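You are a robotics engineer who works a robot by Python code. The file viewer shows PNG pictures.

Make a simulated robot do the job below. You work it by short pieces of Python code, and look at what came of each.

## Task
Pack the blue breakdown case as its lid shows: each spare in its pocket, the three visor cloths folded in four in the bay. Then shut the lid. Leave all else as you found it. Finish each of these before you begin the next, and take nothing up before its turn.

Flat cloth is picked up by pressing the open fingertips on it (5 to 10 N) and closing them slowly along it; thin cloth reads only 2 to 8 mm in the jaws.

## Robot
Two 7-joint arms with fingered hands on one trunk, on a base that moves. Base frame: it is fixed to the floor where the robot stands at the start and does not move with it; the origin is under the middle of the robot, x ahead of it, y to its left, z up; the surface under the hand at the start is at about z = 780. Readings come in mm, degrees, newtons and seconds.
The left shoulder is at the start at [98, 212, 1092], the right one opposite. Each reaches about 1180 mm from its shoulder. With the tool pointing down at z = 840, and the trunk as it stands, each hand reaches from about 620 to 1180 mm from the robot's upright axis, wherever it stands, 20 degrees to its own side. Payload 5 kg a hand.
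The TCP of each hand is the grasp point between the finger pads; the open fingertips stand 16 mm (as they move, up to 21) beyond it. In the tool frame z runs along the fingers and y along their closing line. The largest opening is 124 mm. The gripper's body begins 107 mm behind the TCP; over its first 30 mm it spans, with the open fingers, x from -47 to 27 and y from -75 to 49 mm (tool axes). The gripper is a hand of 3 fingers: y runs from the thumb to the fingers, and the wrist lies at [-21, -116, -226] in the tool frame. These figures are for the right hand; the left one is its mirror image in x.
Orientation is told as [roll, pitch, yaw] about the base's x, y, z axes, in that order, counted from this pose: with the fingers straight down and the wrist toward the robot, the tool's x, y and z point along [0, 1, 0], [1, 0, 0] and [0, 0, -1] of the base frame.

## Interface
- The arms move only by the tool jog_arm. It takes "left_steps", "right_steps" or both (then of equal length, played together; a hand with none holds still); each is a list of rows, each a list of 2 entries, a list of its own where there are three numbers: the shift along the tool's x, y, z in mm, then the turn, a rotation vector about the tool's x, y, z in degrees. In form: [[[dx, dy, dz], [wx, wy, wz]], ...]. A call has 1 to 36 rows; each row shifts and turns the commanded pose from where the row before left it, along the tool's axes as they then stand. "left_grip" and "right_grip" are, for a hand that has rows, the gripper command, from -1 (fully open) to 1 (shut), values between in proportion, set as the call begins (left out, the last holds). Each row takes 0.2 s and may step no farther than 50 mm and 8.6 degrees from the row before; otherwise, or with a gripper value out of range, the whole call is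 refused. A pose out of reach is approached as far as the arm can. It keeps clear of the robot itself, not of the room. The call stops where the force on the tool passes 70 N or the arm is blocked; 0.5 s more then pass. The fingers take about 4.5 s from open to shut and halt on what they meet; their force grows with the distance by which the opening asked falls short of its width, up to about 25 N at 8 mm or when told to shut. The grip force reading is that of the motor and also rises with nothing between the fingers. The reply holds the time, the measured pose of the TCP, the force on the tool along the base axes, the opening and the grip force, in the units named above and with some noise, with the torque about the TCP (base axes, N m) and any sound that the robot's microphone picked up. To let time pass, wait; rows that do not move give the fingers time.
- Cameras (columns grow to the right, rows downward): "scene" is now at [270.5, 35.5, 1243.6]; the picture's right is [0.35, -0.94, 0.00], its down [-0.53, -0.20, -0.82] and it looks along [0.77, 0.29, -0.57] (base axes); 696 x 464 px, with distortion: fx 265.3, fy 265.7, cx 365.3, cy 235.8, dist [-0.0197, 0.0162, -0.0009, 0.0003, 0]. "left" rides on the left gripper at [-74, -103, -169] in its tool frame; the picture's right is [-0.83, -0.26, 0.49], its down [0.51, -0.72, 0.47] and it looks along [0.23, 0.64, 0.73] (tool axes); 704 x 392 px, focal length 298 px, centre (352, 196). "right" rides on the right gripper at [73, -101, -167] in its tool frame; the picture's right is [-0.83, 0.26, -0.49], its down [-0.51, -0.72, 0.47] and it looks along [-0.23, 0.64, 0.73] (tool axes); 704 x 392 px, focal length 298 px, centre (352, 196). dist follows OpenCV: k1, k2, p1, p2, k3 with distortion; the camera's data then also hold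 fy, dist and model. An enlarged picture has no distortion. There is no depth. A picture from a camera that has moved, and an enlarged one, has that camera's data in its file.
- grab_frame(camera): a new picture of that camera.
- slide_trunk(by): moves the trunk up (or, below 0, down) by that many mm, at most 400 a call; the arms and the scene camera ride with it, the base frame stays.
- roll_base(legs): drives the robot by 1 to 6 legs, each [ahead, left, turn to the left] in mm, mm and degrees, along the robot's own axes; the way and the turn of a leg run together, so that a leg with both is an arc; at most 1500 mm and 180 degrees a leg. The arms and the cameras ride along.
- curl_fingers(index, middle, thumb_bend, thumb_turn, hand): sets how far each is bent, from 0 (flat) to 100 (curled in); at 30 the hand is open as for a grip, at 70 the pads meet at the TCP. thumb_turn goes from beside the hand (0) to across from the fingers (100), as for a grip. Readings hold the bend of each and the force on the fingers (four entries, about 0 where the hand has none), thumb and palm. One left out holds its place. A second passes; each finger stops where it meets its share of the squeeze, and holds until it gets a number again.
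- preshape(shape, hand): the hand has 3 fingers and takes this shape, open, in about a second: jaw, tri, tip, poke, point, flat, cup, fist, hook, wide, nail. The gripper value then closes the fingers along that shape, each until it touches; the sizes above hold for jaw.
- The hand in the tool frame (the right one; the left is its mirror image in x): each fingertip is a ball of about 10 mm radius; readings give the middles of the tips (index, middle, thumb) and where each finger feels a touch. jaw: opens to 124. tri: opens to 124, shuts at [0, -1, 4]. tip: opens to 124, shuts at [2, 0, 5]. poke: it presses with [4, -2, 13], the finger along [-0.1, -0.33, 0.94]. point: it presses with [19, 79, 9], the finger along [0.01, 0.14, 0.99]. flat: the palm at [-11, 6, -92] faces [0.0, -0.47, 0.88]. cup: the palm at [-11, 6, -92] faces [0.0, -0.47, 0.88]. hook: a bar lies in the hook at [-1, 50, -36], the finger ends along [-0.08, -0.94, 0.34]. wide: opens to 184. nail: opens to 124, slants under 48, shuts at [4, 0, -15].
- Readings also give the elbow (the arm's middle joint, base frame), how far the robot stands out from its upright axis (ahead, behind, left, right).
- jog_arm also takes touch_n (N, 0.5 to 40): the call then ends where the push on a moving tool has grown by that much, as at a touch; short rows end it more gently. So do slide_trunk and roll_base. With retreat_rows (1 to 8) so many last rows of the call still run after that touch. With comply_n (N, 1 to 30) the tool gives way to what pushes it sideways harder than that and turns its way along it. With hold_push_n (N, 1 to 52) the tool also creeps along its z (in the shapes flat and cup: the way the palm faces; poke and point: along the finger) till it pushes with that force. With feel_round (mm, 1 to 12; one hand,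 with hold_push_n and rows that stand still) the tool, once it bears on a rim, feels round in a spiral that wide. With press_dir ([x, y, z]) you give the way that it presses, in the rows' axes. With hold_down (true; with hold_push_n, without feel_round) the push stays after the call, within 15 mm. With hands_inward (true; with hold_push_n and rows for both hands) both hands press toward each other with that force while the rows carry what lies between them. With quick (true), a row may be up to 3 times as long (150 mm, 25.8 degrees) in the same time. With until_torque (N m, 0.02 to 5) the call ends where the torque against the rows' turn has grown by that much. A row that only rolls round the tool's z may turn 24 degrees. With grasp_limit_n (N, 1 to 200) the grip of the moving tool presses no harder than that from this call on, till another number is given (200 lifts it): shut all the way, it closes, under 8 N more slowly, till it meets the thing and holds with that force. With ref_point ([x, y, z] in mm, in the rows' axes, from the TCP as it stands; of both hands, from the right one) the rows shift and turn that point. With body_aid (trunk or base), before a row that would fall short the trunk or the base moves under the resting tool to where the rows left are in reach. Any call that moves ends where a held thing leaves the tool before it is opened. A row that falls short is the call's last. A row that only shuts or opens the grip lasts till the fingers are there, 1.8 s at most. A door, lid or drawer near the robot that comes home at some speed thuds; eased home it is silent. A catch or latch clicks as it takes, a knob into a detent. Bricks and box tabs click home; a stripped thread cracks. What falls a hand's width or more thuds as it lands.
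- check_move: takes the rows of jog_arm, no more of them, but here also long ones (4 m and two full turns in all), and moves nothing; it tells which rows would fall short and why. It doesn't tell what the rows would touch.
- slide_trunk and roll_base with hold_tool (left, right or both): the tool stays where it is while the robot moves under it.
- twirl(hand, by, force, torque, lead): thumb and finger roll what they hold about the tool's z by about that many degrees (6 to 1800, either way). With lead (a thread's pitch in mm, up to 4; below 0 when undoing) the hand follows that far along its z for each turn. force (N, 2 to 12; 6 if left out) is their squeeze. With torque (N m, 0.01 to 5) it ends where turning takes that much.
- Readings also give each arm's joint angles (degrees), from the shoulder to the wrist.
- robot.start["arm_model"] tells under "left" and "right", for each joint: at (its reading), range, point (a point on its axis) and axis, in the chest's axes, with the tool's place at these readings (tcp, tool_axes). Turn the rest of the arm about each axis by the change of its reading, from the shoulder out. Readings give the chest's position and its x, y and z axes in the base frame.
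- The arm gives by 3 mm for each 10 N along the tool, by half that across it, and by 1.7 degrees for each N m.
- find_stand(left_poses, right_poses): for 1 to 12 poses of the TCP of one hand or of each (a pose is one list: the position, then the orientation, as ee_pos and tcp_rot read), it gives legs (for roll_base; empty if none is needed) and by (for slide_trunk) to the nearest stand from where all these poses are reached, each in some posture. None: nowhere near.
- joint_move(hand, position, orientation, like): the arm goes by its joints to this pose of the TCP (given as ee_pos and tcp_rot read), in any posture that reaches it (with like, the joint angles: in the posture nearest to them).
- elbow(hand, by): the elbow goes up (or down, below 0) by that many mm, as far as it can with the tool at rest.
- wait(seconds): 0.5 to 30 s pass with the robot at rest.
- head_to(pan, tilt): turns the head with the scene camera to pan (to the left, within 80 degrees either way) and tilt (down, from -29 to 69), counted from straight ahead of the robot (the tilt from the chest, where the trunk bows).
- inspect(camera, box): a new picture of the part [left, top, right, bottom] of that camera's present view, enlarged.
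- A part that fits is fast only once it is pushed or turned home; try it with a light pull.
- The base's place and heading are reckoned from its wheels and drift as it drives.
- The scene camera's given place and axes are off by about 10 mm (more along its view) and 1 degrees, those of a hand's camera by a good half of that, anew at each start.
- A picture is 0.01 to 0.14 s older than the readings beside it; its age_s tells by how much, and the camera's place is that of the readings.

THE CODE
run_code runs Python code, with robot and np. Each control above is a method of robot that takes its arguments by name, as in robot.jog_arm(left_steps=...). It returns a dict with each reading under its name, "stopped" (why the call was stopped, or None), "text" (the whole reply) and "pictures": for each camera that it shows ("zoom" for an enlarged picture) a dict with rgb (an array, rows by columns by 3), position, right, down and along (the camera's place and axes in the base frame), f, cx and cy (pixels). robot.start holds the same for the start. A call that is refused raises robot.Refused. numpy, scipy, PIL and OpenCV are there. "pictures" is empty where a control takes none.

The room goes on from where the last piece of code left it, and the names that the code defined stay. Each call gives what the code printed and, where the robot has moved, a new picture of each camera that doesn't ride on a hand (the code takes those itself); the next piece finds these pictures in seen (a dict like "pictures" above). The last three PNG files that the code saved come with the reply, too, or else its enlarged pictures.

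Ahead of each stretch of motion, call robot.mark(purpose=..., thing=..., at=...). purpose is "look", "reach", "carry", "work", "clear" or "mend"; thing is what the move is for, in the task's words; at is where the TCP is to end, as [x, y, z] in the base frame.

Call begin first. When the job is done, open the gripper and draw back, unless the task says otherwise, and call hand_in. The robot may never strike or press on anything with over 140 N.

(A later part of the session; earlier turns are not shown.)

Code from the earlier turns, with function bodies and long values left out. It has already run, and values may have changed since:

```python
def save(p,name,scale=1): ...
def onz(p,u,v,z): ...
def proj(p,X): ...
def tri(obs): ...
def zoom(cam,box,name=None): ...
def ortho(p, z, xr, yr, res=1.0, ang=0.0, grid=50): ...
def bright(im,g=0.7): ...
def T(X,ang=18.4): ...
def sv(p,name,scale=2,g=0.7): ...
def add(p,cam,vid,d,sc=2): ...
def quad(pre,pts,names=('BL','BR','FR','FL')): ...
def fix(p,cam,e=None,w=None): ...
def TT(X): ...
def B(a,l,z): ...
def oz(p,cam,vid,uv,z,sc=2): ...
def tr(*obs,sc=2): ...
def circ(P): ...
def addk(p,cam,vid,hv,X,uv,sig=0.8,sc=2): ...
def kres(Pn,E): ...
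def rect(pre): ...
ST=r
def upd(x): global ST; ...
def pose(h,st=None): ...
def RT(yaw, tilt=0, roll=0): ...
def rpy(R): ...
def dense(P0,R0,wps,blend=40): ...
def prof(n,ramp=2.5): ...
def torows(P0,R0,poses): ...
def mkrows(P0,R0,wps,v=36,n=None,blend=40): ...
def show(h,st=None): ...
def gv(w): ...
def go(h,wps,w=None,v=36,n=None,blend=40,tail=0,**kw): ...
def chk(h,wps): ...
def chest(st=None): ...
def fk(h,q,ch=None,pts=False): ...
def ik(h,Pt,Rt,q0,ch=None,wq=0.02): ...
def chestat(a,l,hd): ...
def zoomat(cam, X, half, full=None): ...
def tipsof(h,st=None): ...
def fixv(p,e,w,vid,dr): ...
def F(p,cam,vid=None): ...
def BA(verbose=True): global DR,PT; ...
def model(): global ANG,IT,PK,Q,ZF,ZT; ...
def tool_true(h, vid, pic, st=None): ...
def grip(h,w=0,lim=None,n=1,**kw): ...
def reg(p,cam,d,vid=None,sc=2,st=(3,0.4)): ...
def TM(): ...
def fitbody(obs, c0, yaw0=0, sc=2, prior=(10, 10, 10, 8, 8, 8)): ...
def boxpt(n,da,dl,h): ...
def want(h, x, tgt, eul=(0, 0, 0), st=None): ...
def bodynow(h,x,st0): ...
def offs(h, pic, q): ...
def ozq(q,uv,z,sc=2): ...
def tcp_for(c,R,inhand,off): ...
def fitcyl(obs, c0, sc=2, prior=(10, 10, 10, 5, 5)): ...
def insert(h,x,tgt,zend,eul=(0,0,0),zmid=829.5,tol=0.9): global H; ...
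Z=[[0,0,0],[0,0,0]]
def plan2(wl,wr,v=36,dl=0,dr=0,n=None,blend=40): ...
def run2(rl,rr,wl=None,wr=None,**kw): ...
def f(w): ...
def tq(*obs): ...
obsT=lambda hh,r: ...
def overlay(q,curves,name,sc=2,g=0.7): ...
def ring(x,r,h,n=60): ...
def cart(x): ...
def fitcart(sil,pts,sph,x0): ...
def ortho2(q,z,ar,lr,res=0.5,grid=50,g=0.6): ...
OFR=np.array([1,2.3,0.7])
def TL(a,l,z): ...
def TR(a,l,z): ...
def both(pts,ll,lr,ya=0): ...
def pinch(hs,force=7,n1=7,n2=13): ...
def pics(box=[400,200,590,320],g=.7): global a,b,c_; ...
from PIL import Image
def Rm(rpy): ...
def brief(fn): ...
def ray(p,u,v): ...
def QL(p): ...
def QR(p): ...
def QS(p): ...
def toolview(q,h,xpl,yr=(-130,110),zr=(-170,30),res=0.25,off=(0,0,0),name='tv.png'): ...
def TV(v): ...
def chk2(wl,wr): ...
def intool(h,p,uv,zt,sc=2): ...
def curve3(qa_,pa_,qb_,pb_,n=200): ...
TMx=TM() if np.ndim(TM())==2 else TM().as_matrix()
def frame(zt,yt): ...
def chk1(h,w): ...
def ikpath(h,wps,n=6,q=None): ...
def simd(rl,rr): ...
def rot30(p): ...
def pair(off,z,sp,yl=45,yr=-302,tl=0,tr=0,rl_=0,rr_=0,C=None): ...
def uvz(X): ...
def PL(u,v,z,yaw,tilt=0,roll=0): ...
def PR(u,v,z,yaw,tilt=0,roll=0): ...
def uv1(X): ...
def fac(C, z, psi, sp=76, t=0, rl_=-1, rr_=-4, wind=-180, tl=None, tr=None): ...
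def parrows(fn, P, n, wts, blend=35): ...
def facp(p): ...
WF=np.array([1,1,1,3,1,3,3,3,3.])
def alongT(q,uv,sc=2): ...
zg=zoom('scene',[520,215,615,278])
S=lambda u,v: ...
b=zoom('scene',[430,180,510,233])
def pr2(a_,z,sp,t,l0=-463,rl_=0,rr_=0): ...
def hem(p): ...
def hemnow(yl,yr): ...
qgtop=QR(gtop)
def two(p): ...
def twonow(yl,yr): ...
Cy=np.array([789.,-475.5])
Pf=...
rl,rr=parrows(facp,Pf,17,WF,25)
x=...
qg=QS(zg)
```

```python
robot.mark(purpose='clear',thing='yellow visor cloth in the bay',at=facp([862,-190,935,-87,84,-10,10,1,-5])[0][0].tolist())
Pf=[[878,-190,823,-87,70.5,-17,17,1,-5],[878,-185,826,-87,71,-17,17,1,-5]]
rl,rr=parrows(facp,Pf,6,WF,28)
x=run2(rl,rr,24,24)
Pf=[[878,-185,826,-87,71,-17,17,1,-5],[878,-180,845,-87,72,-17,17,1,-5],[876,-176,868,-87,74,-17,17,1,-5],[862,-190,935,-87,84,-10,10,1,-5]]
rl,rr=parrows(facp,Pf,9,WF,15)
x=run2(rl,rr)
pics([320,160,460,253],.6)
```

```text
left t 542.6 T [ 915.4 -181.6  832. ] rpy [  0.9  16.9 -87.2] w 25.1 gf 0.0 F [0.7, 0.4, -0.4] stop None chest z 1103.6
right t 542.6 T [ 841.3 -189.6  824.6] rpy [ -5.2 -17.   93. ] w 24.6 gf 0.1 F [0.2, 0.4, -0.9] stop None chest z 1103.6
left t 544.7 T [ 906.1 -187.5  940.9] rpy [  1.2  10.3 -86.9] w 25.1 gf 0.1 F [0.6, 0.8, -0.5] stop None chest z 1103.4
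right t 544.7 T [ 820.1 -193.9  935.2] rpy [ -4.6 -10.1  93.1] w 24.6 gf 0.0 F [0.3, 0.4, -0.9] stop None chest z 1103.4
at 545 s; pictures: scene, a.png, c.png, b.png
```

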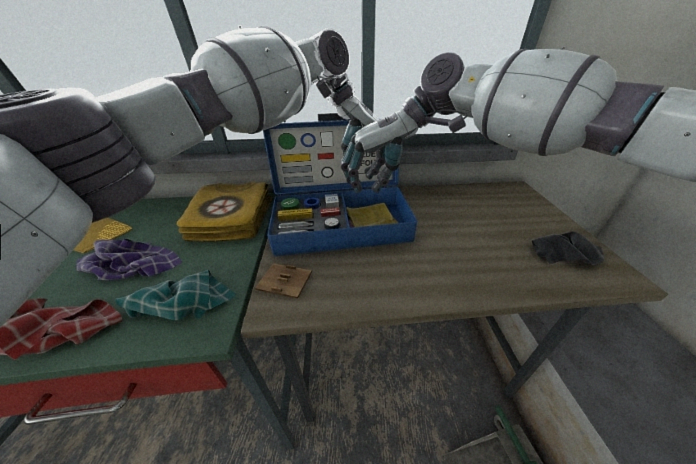

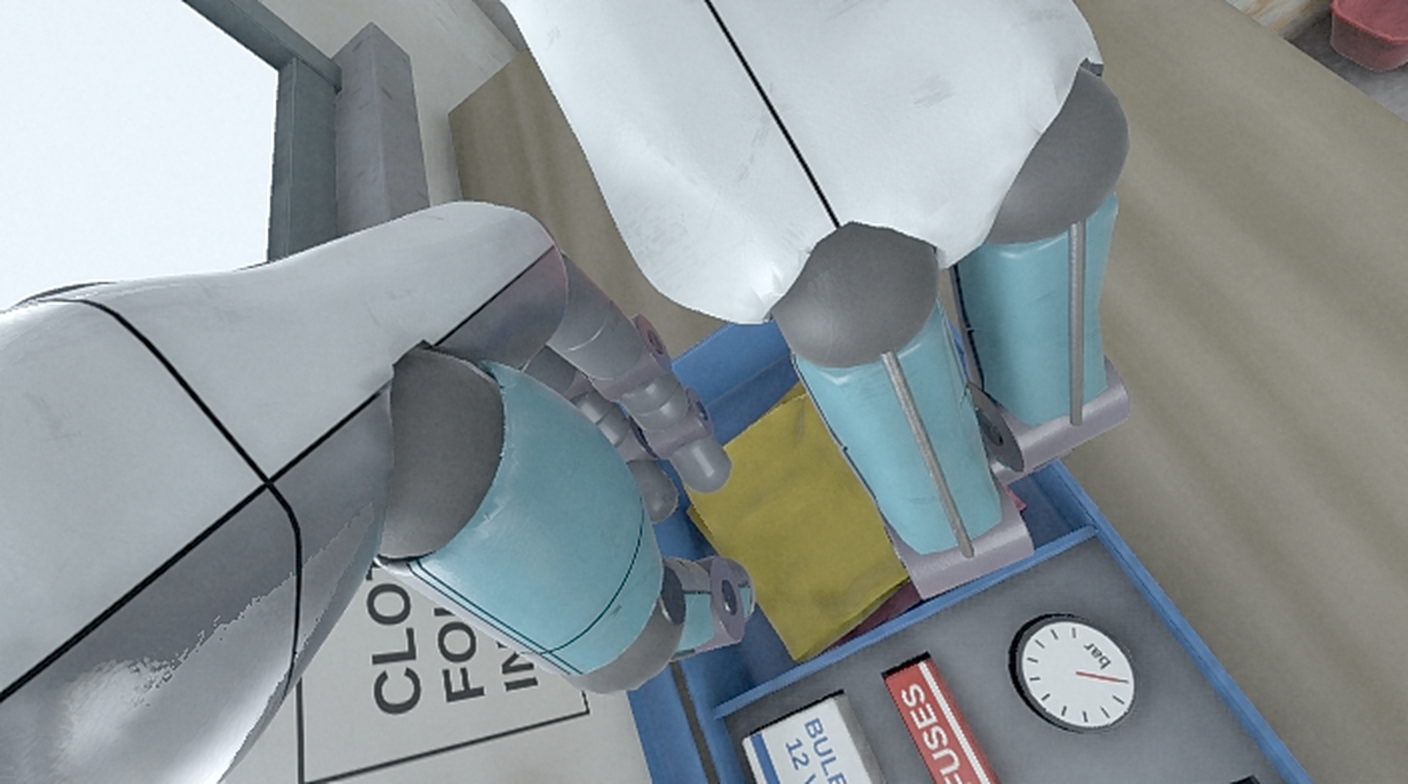

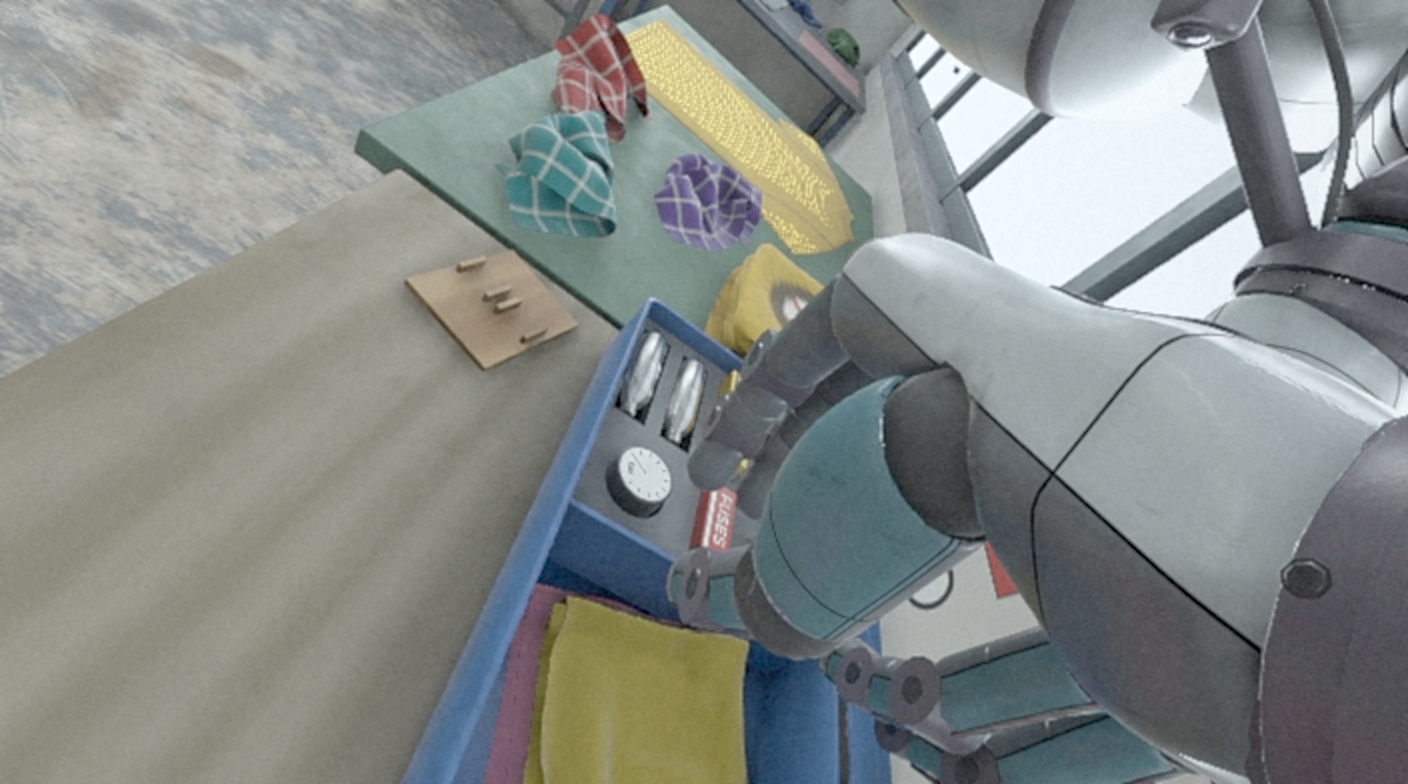

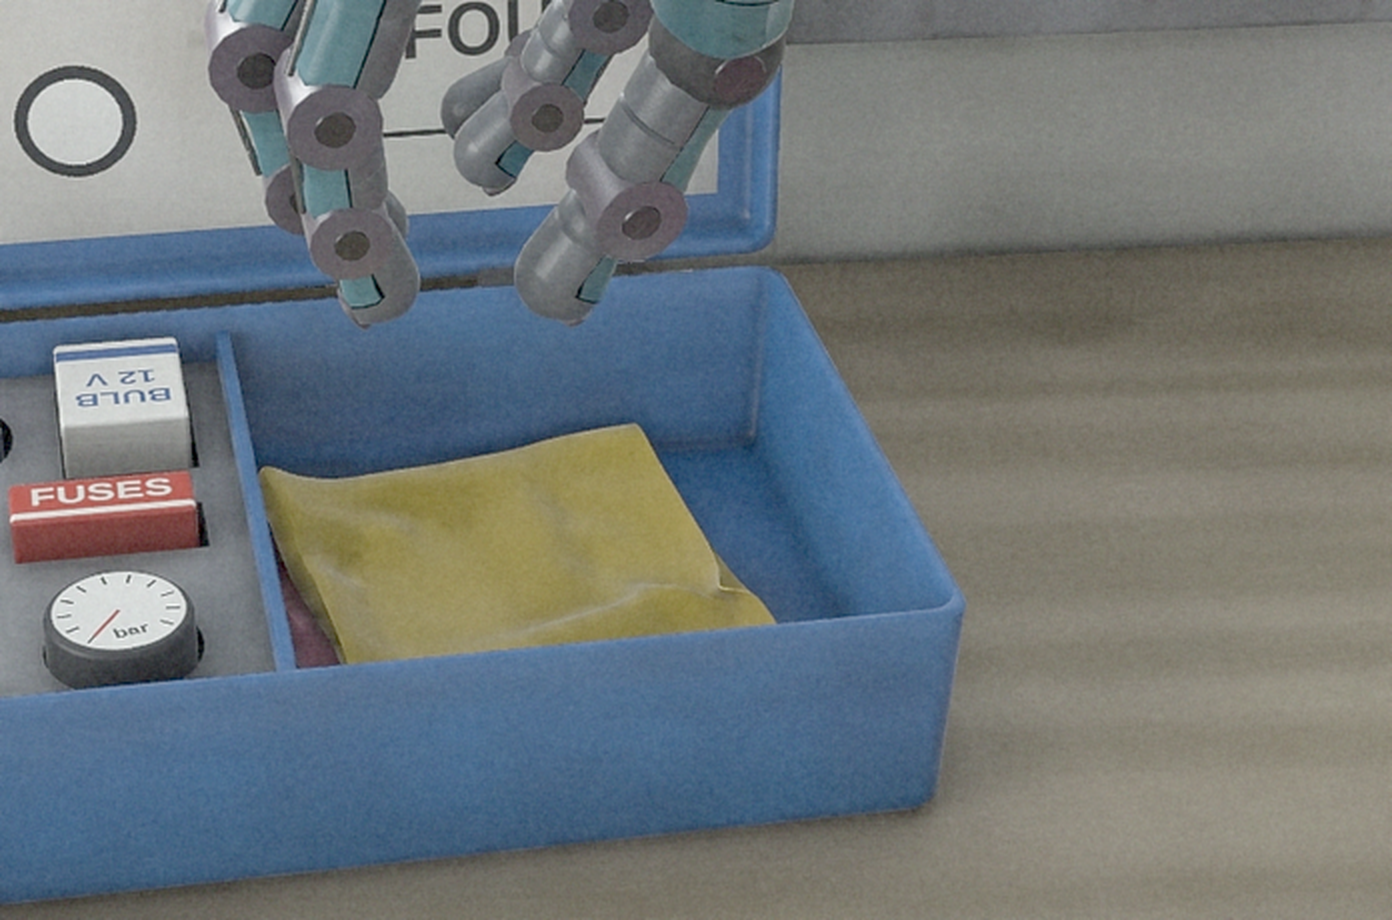

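```python
yw=-303;Rd=RT(yw,-12,-2);Rdt=TMx.T@Rd
Fm=np.array([709,-766,791.5]);Pd=Fm-Rdt@np.array([-3.5,32,5]);print(Pd)
wr=[(TR(800,-350,950),RT(-278,3,-3)),(TR(715,-700,900),RT(-298,-8,-2)),(TR(*(Pd+[0,0,45])),Rd)]
wl=[(TL(860,-190,965),RT(-70,0,-5)),(TL(760,-250,960),RT(-25,0,-35)),(TL(690,-320,935),RT(15,0,-60))]
rl,rr=plan2(wl,wr,v=42,dl=3)
x=robot.check_move(left_steps=rl,right_steps=rr);print(len(rl),[l for l in x['text'].split('\n') if 'fingertips' not in l])
for y2,t2 in ((-305,40),(-315,40),(-300,32)):
    w_=wr+[(TR(*Pd),Rd),(TR(*(Pd+[-8,-52,0])),Rd),(TR(690,-850,790),RT(y2,t2,0)),(TR(708,-830,792),RT(y2,t2,0))]
    print(y2,t2,chk1('right',w_))
ikpath('right',w_);
```

```text
[ 689.4 -789.4  802.9]
20 ['every row is in reach']
-305 40 every row is in reach
-315 40 every row is in reach
-300 32 every row is in reach
   [135.  45. -94.  81. -53.  67. 122.] 0.0
   [ 137.   66. -100.   75.  -61.   75.  118.] 0.0
   [ 134.   69. -102.   69.  -64.   74.  113.] 0.0
   [ 131.   68. -103.   69.  -63.   70.  112.] 0.0
   [ 130.   68. -102.   61.  -61.   73.  105.] 0.0
   [108.  58. -85.  24. -17.  95.  75.] 0.0
   [109.  59. -85.  28. -17.  92.  76.] 0.0
at 545 s; pictures: scene
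```

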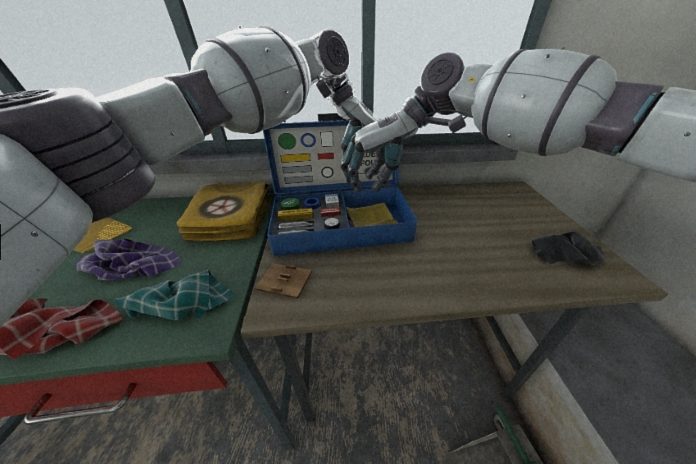

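```python
robot.mark(purpose='reach',thing='grey visor cloth, its corner by the table edge',at=TR(*Pd).tolist())
x=run2(rl,rr,32,44)
pics([520,200,660,293],.45)
c2=zoom('right',[200,180,480,392]);sv(c2,'a.png',2,.45)
```

```text
left t 549.2 T [ 690.7 -319.4  940.5] rpy [-60.2   0.3  15.1] w 31.6 gf 0.1 F [-0.3, 0.8, -0.9] stop None chest z 1103.5
right t 549.2 T [ 686.2 -791.7  847.6] rpy [-2.1 12.2 56.6] w 42.8 gf 0.0 F [0.4, 0.0, -0.6] stop None chest z 1103.5
at 549 s; pictures: scene, c.png, b.png, a.png
```

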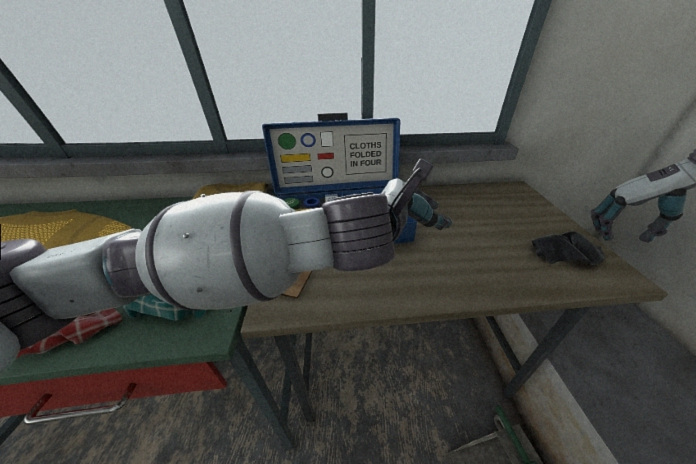

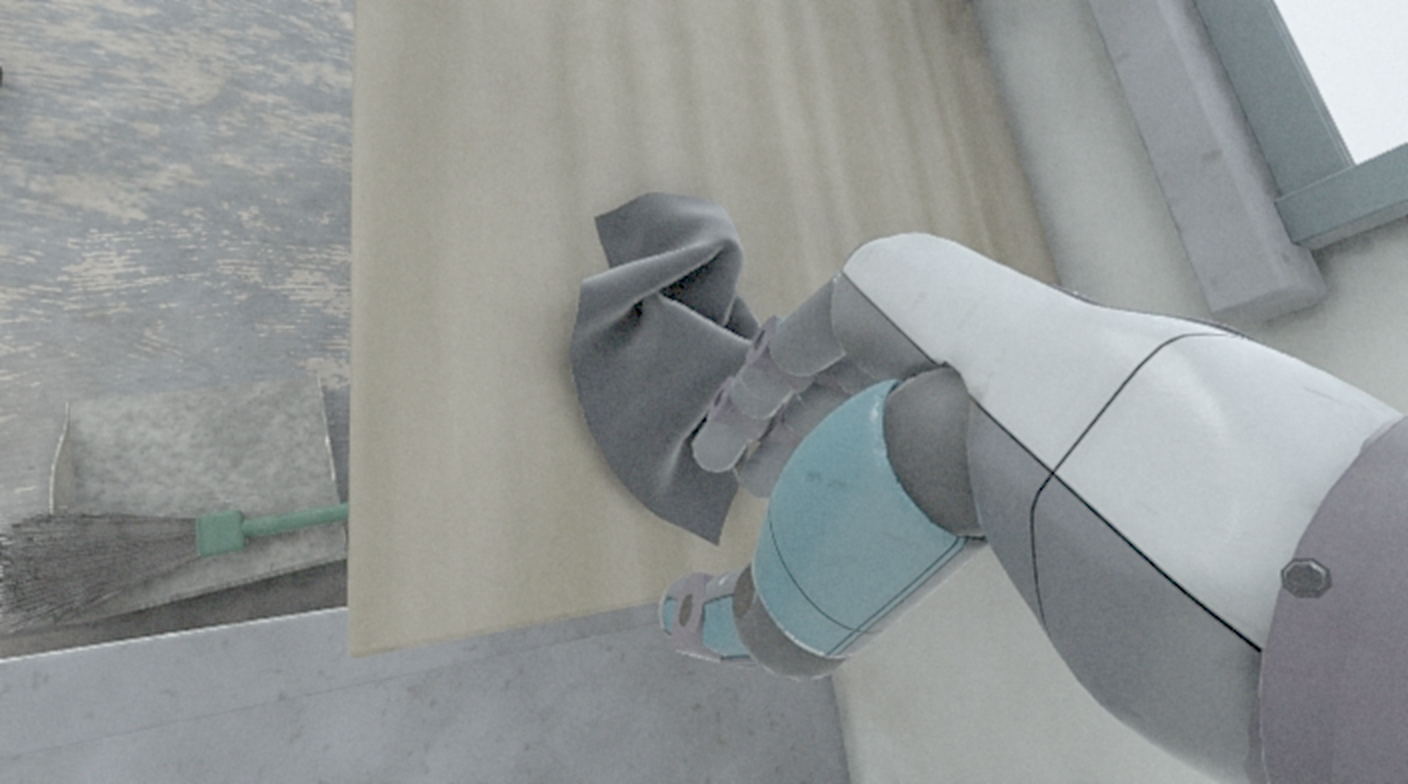

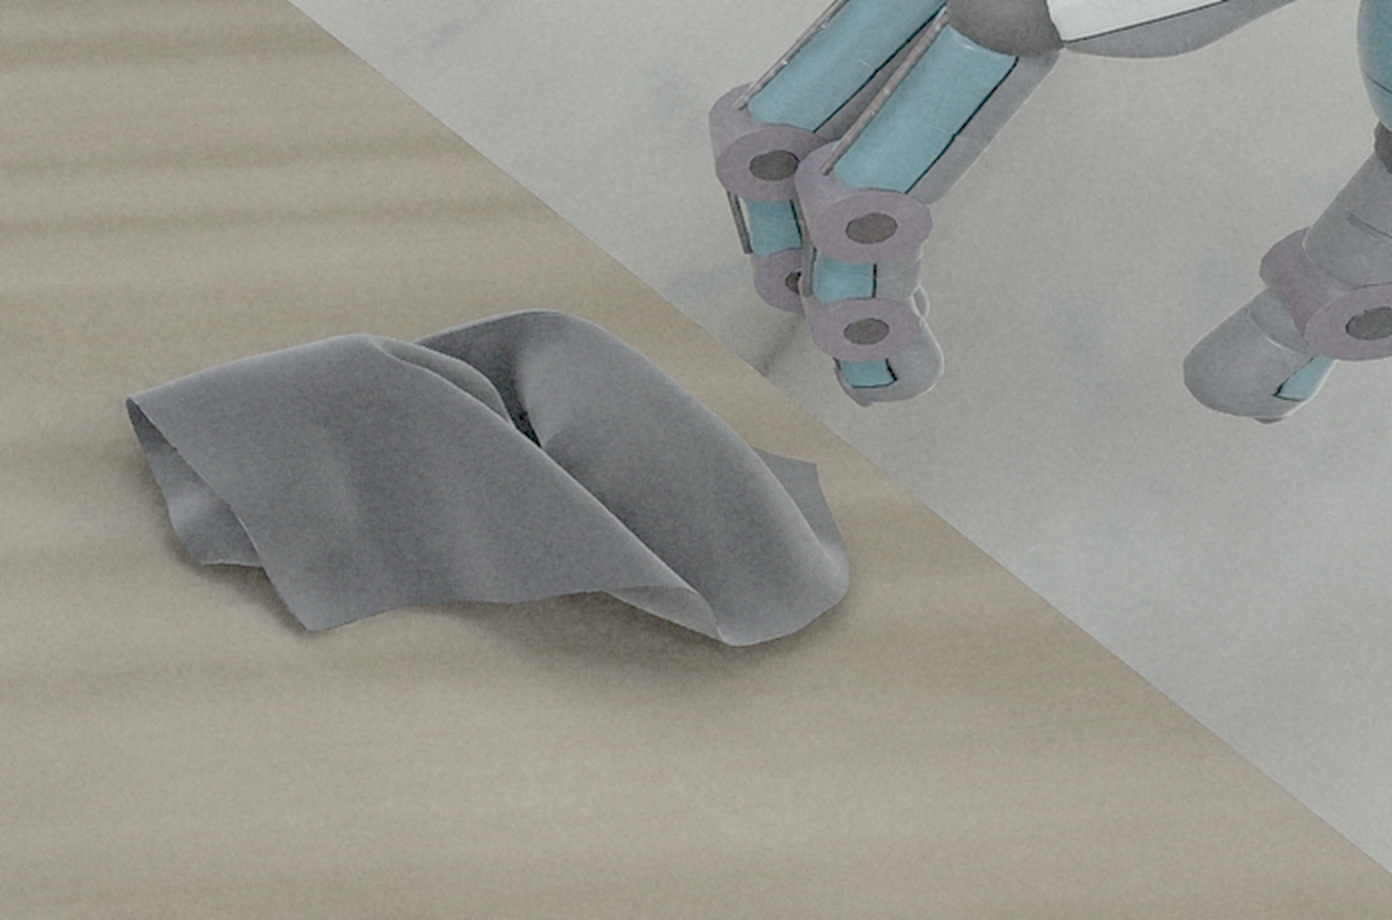

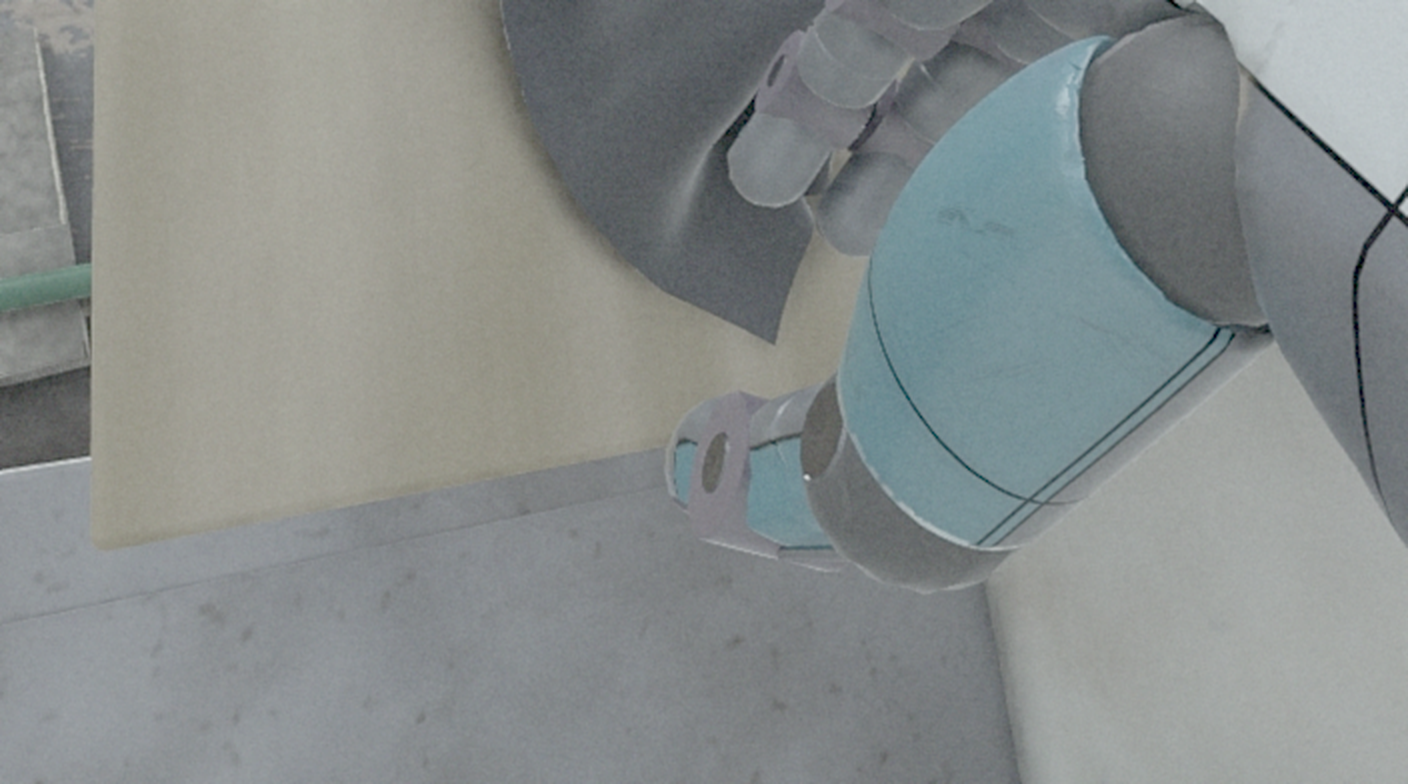

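```python
q2=QR(c2);qs=QS(b)
for nm,uv,z in [('G2',(775,344),781),('front hem',(665,290),782),('fh2',(580,210),784),('rear hem',(812,232),783),('edge',(97,540),779),('edge',(330,503),779),('edge',(660,444),779),('valley',(700,200),790)]: print(nm,ozq(q2,uv,z))
print('scene edge',ozq(qs,(780,388),779),ozq(qs,(1100,640),779),ozq(qs,(816,463),781))
```

```text
G2 [ 720.7 -796.4  781. ]
front hem [ 691.1 -779.4  782. ]
fh2 [ 670.2 -757.9  784. ]
rear hem [ 736.2 -768.3  783. ]
edge [ 567.1 -814.7  779. ]
edge [ 609.8 -815.7  779. ]
edge [ 686.  -815.9  779. ]
valley [ 700.4 -758.5  790. ]
scene edge [ 754.7 -814.1  779. ] [ 656.2 -814.8  779. ] [ 722.5 -795.8  781. ]
at 549 s; pictures: none, as the robot has not moved
```

```python
Rd=RT(-303,-12,-4);Rdt=TMx.T@Rd
Fm=np.array([710,-764,793.]);Pd=Fm-Rdt@np.array([-3.5,32,5])
robot.mark(purpose='reach',thing='grey visor cloth, its corner by the table edge',at=TR(*Pd).tolist())
x=go('right',[(TR(*Pd),Rd)],n=5)
dv=Rd.T@(B(-4,-53,0)-B(0,0,0))
robot.mark(purpose='work',thing='slide the corner of the grey visor cloth out over the table edge',at=TR(*(Pd+[-4,-53,0])).tolist())
x=upd(robot.jog_arm(right_steps=[Z]*4,hold_push_n=4));show('right')
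if 2<ST['right_ft_force'][2]<8:
    pr=np.diff(np.r_[0,prof(9)])
    x=upd(robot.jog_arm(right_steps=[[(dv*k_).round(3).tolist(),[0,0,0]] for k_ in pr],hold_push_n=4));show('right')
b=zoom('scene',[540,210,680,303]);sv(b,'b.png',2,.45)
c2=zoom('right',[200,180,480,392]);sv(c2,'a.png',2,.45)
```

```text
right t 550.5 T [ 689.3 -789.5  803.3] rpy [-3.8 12.  57.3] w 42.8 gf 0.0 F [0.4, 0.2, -0.7] stop None chest z 1103.4
right t 551.6 T [ 689.6 -790.2  799.5] rpy [-3.9 11.7 57.3] w 42.8 gf 0.1 F [0.4, 1.0, 3.7] stop None chest z 1103.2
right t 553.8 T [ 685.6 -842.9  800.5] rpy [-3.8 11.6 57.3] w 43.4 gf 0.0 F [0.5, 1.4, 2.7] stop None chest z 1103.2
at 554 s; pictures: scene, b.png, a.png
```

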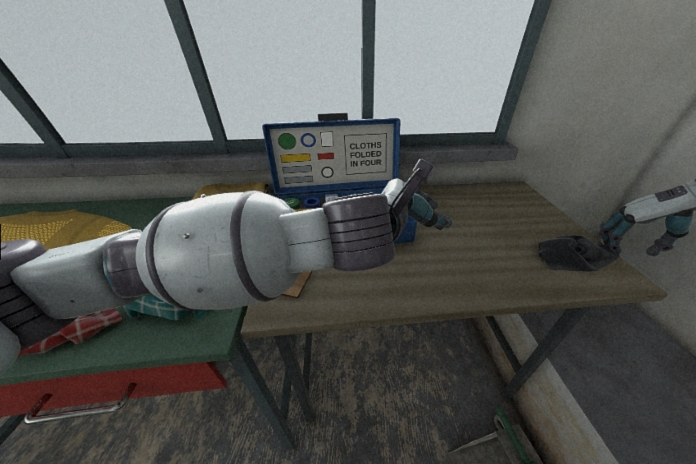

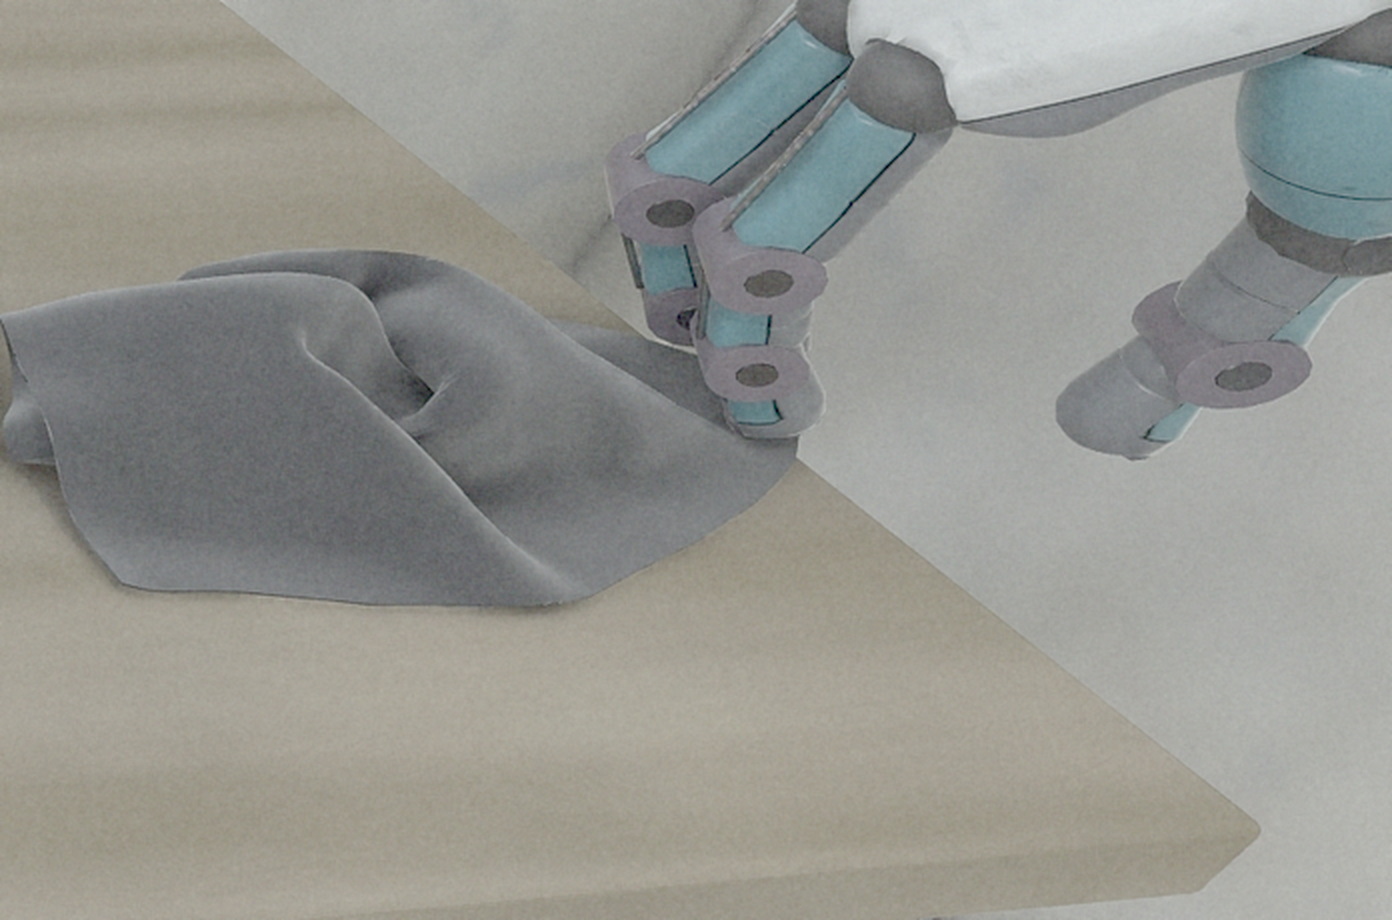

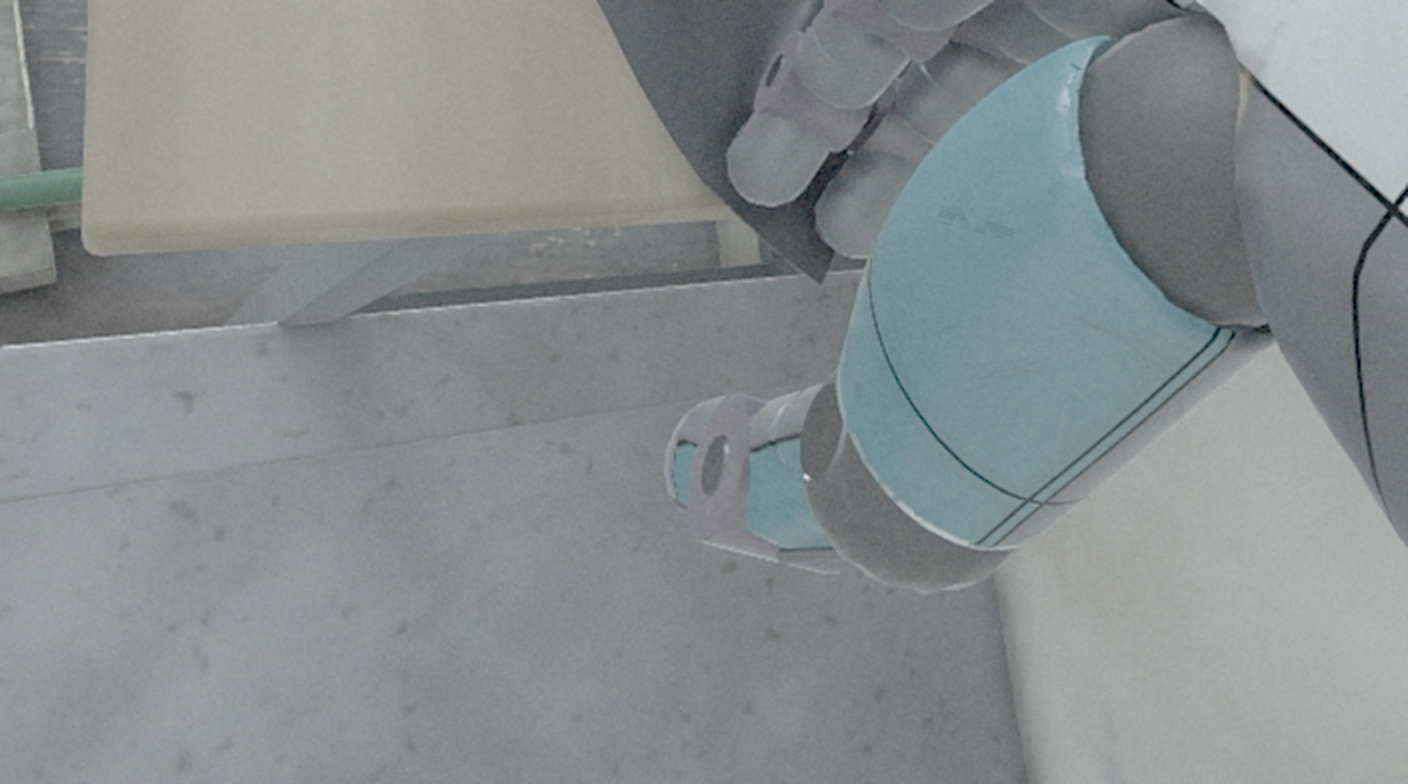

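```python
q3=QR(c2);qs=QS(b)
for z in (781,772,765,758,750): 
    X=ozq(q3,(822,283),z);print(z,X,np.round(proj(qs,B(*X))*2))
print('hem at edge',ozq(q3,(715,192),781),ozq(qs,(797,457),781),'hem',ozq(q3,(660,115),781))
print('edge',ozq(q3,(400,212),779),ozq(q3,(700,198),779),'lower edge',ozq(q3,(700,221),754))
print('rear hem',ozq(qs,(640,333),781))
P_,R_=pose('right');print([np.round(TT(P_+R_@np.array(t_))+OFR,1) for t_ in ST['right_fingertips']])
```

```text
781 [ 709.7 -836.4  781. ] [[807. 387.]]
772 [ 715.5 -835.7  772. ] [[765. 398.]]
765 [ 720.  -835.2  765. ] [[734. 407.]]
758 [ 724.6 -834.6  758. ] [[703. 416.]]
750 [ 729.8 -834.   750. ] [[669. 425.]]
hem at edge [ 685.4 -814.7  781. ] [ 685.1 -810.9  781. ] hem [ 674.1 -797.2  781. ]
edge [ 618.2 -815.7  779. ] [ 682.5 -815.6  779. ] lower edge [ 694.7 -816.9  754. ]
rear hem [ 734.1 -810.7  781. ]
[array([ 695.7, -811.1,  789.5]), array([ 715.6, -824.6,  791.2]), array([ 667.6, -869.2,  804.4])]
at 554 s; pictures: none, as the robot has not moved
```

```python
Rg=RT(-303,45,0)
wr=[(TR(690,-840,812),RT(-303,-4,-2)),(TR(712,-830,781),Rg)]
print(chk1('right',wr))
robot.mark(purpose='reach',thing='grey visor cloth, its overhanging corner',at=TR(716,-824,791).tolist())
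x=go('right',wr,v=30,blend=12)
b=zoom('scene',[560,210,696,303]);sv(b,'b.png',2,.45)
c2=zoom('right',[240,200,440,350]);sv(c2,'a.png',2,.45)
```

```text
every row is in reach
right t 556.7 T [ 709.9 -833.9  779.1] rpy [ -0.4 -44.9  56.8] w 43.3 gf 0.1 F [0.2, 0.1, -0.3] stop None chest z 1103.6
at 557 s; pictures: scene, b.png, a.png
```

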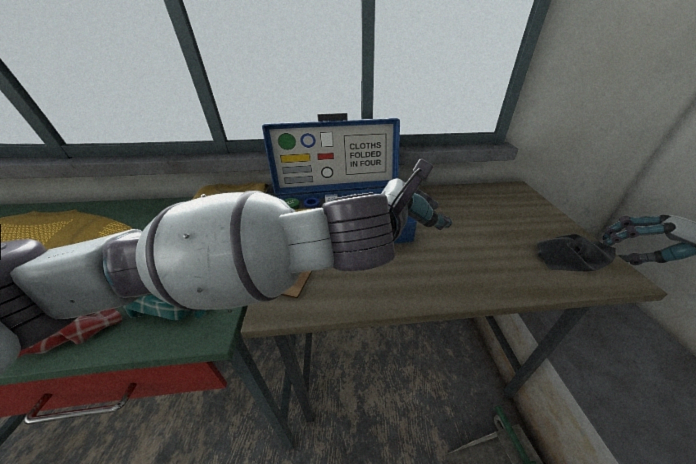

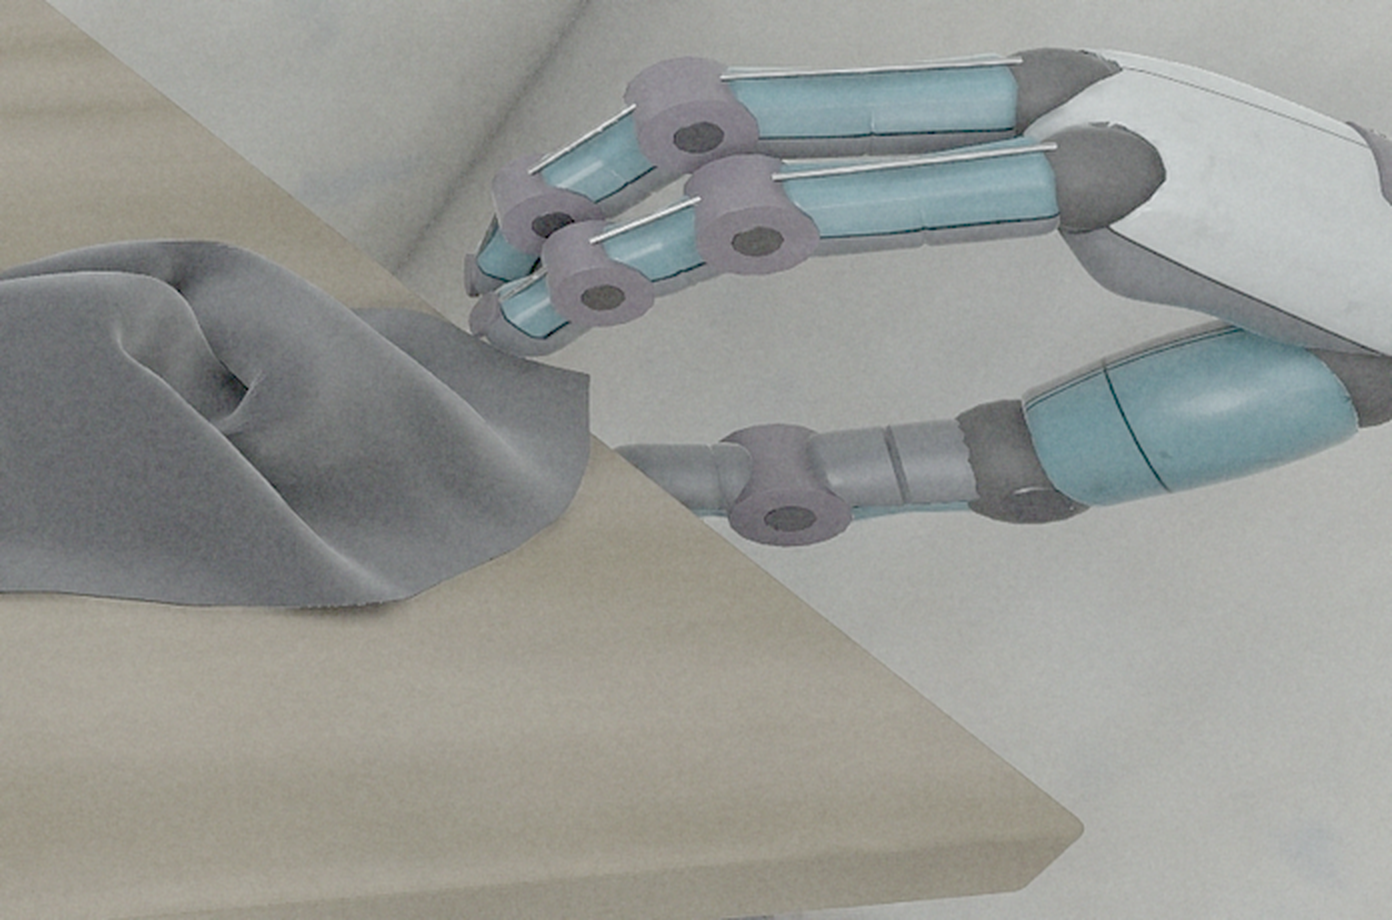

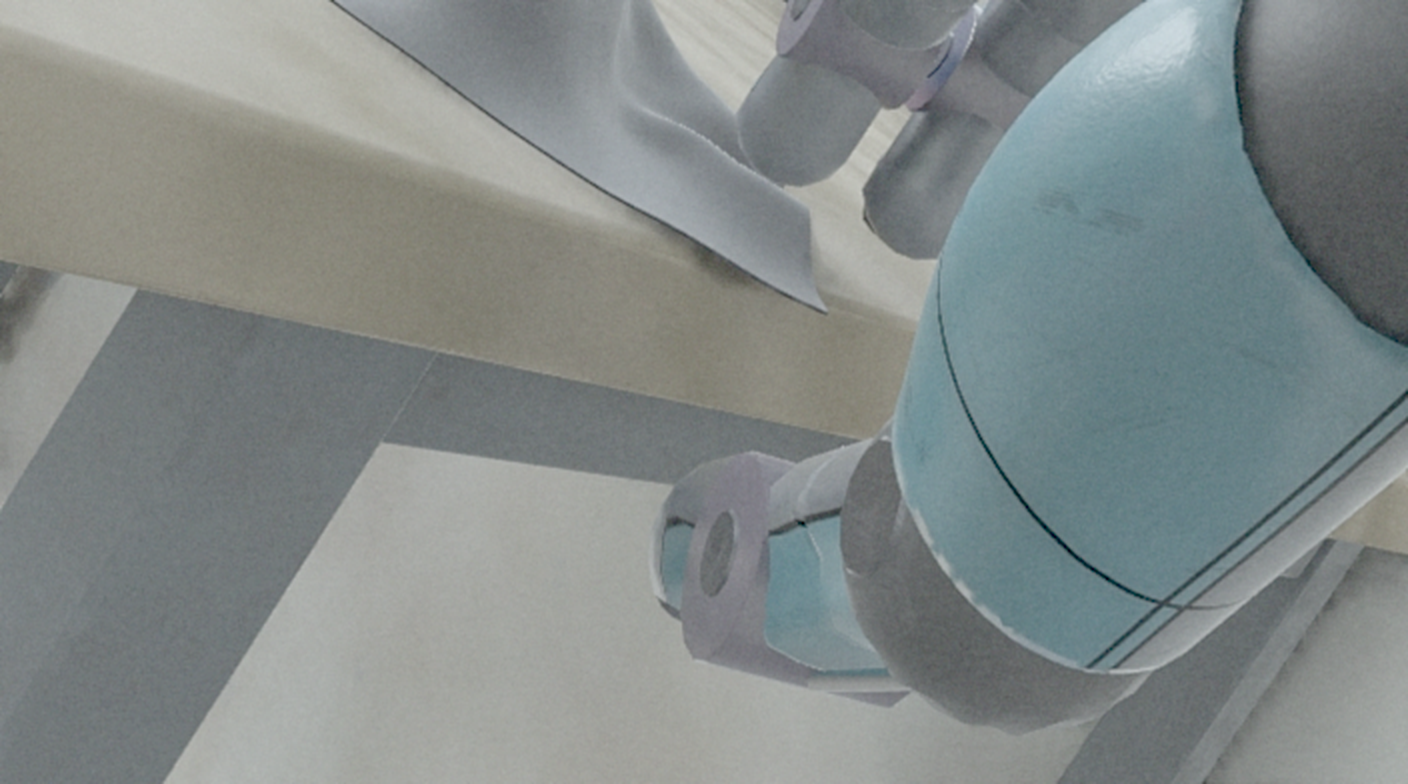

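```python
q4=QR(c2);qs=QS(b)
print('tip',tq((qs,(590,376)),(q4,(827,312))))
print('front hem',[ozq(qs,uv,782) for uv in [(590,435),(580,480),(545,525),(410,597)]],[ozq(q4,uv,782) for uv in [(690,238),(560,165),(420,65)]])
print('rear hem',[ozq(qs,uv,782) for uv in [(540,364),(490,345),(420,312)]],ozq(q4,(810,210),782))
print('edge',ozq(q4,(400,168),779),ozq(q4,(880,305),779),ozq(qs,(700,515),779),ozq(qs,(380,262),779))
P_,R_=pose('right');print([np.round(TT(P_+R_@np.array(t_))+OFR,1) for t_ in ST['right_fingertips']])
```

```text
tip (array([ 715. , -830. ,  780.8]), [0.4, 0.4])
front hem [array([ 692.1, -808.2,  782. ]), array([ 677. , -791.6,  782. ]), array([ 663.1, -769.7,  782. ]), array([ 643.8, -717.5,  782. ])] [array([ 692. , -820.7,  782. ]), array([ 675. , -809.1,  782. ]), array([ 662.9, -787.5,  782. ])]
rear hem [array([ 719. , -818.5,  782. ]), array([ 727.5, -811.7,  782. ]), array([ 742.1, -804.1,  782. ])] [ 756.3 -785.7  782. ]
edge [ 643.2 -820.3  779. ] [ 749.2 -814.3  779. ] [ 665.2 -815.1  779. ] [ 766.6 -814.8  779. ]
[array([ 717.9, -805.4,  798.5]), array([ 737.7, -819.2,  797.9]), array([ 698.4, -849.4,  753. ])]
at 557 s; pictures: none, as the robot has not moved
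```

```python
Rg2=RT(-303,45,-4)
robot.mark(purpose='work',thing='slide the corner of the grey visor cloth further over the table edge',at=TR(704,-839,771).tolist())
x=go('right',[(TR(703,-816,781),Rg2),(TR(702.3,-814.8,773.5),Rg2)],n=5,blend=5)
dn=(Rg2.T@np.array([0,0,-1.])).round(4).tolist()
x=upd(robot.jog_arm(right_steps=[Z]*3,hold_push_n=4,press_dir=dn));show('right')
if 1.5<ST['right_ft_force'][2]<8:
    dv=Rg2.T@(B(2,-24,0)-B(0,0,0));pr=np.diff(np.r_[0,prof(6)])
    x=upd(robot.jog_arm(right_steps=[[(dv*k_).round(3).tolist(),[0,0,0]] for k_ in pr],hold_push_n=4,press_dir=dn));show('right')
b=zoom('scene',[560,210,696,303]);sv(b,'b.png',2,.45)
c2=zoom('right',[240,200,440,350]);sv(c2,'a.png',2,.45)
```

```text
right t 558.0 T [ 702.1 -816.8  772.2] rpy [ -4.  -44.7  57.5] w 43.3 gf 0.0 F [0.9, 0.5, -0.5] stop None chest z 1103.4
right t 558.9 T [ 702.  -816.7  767.9] rpy [ -4.  -44.7  57.5] w 43.5 gf 0.0 F [1.3, 0.5, 1.1] stop None chest z 1103.4
at 559 s; pictures: scene, b.png, a.png
```

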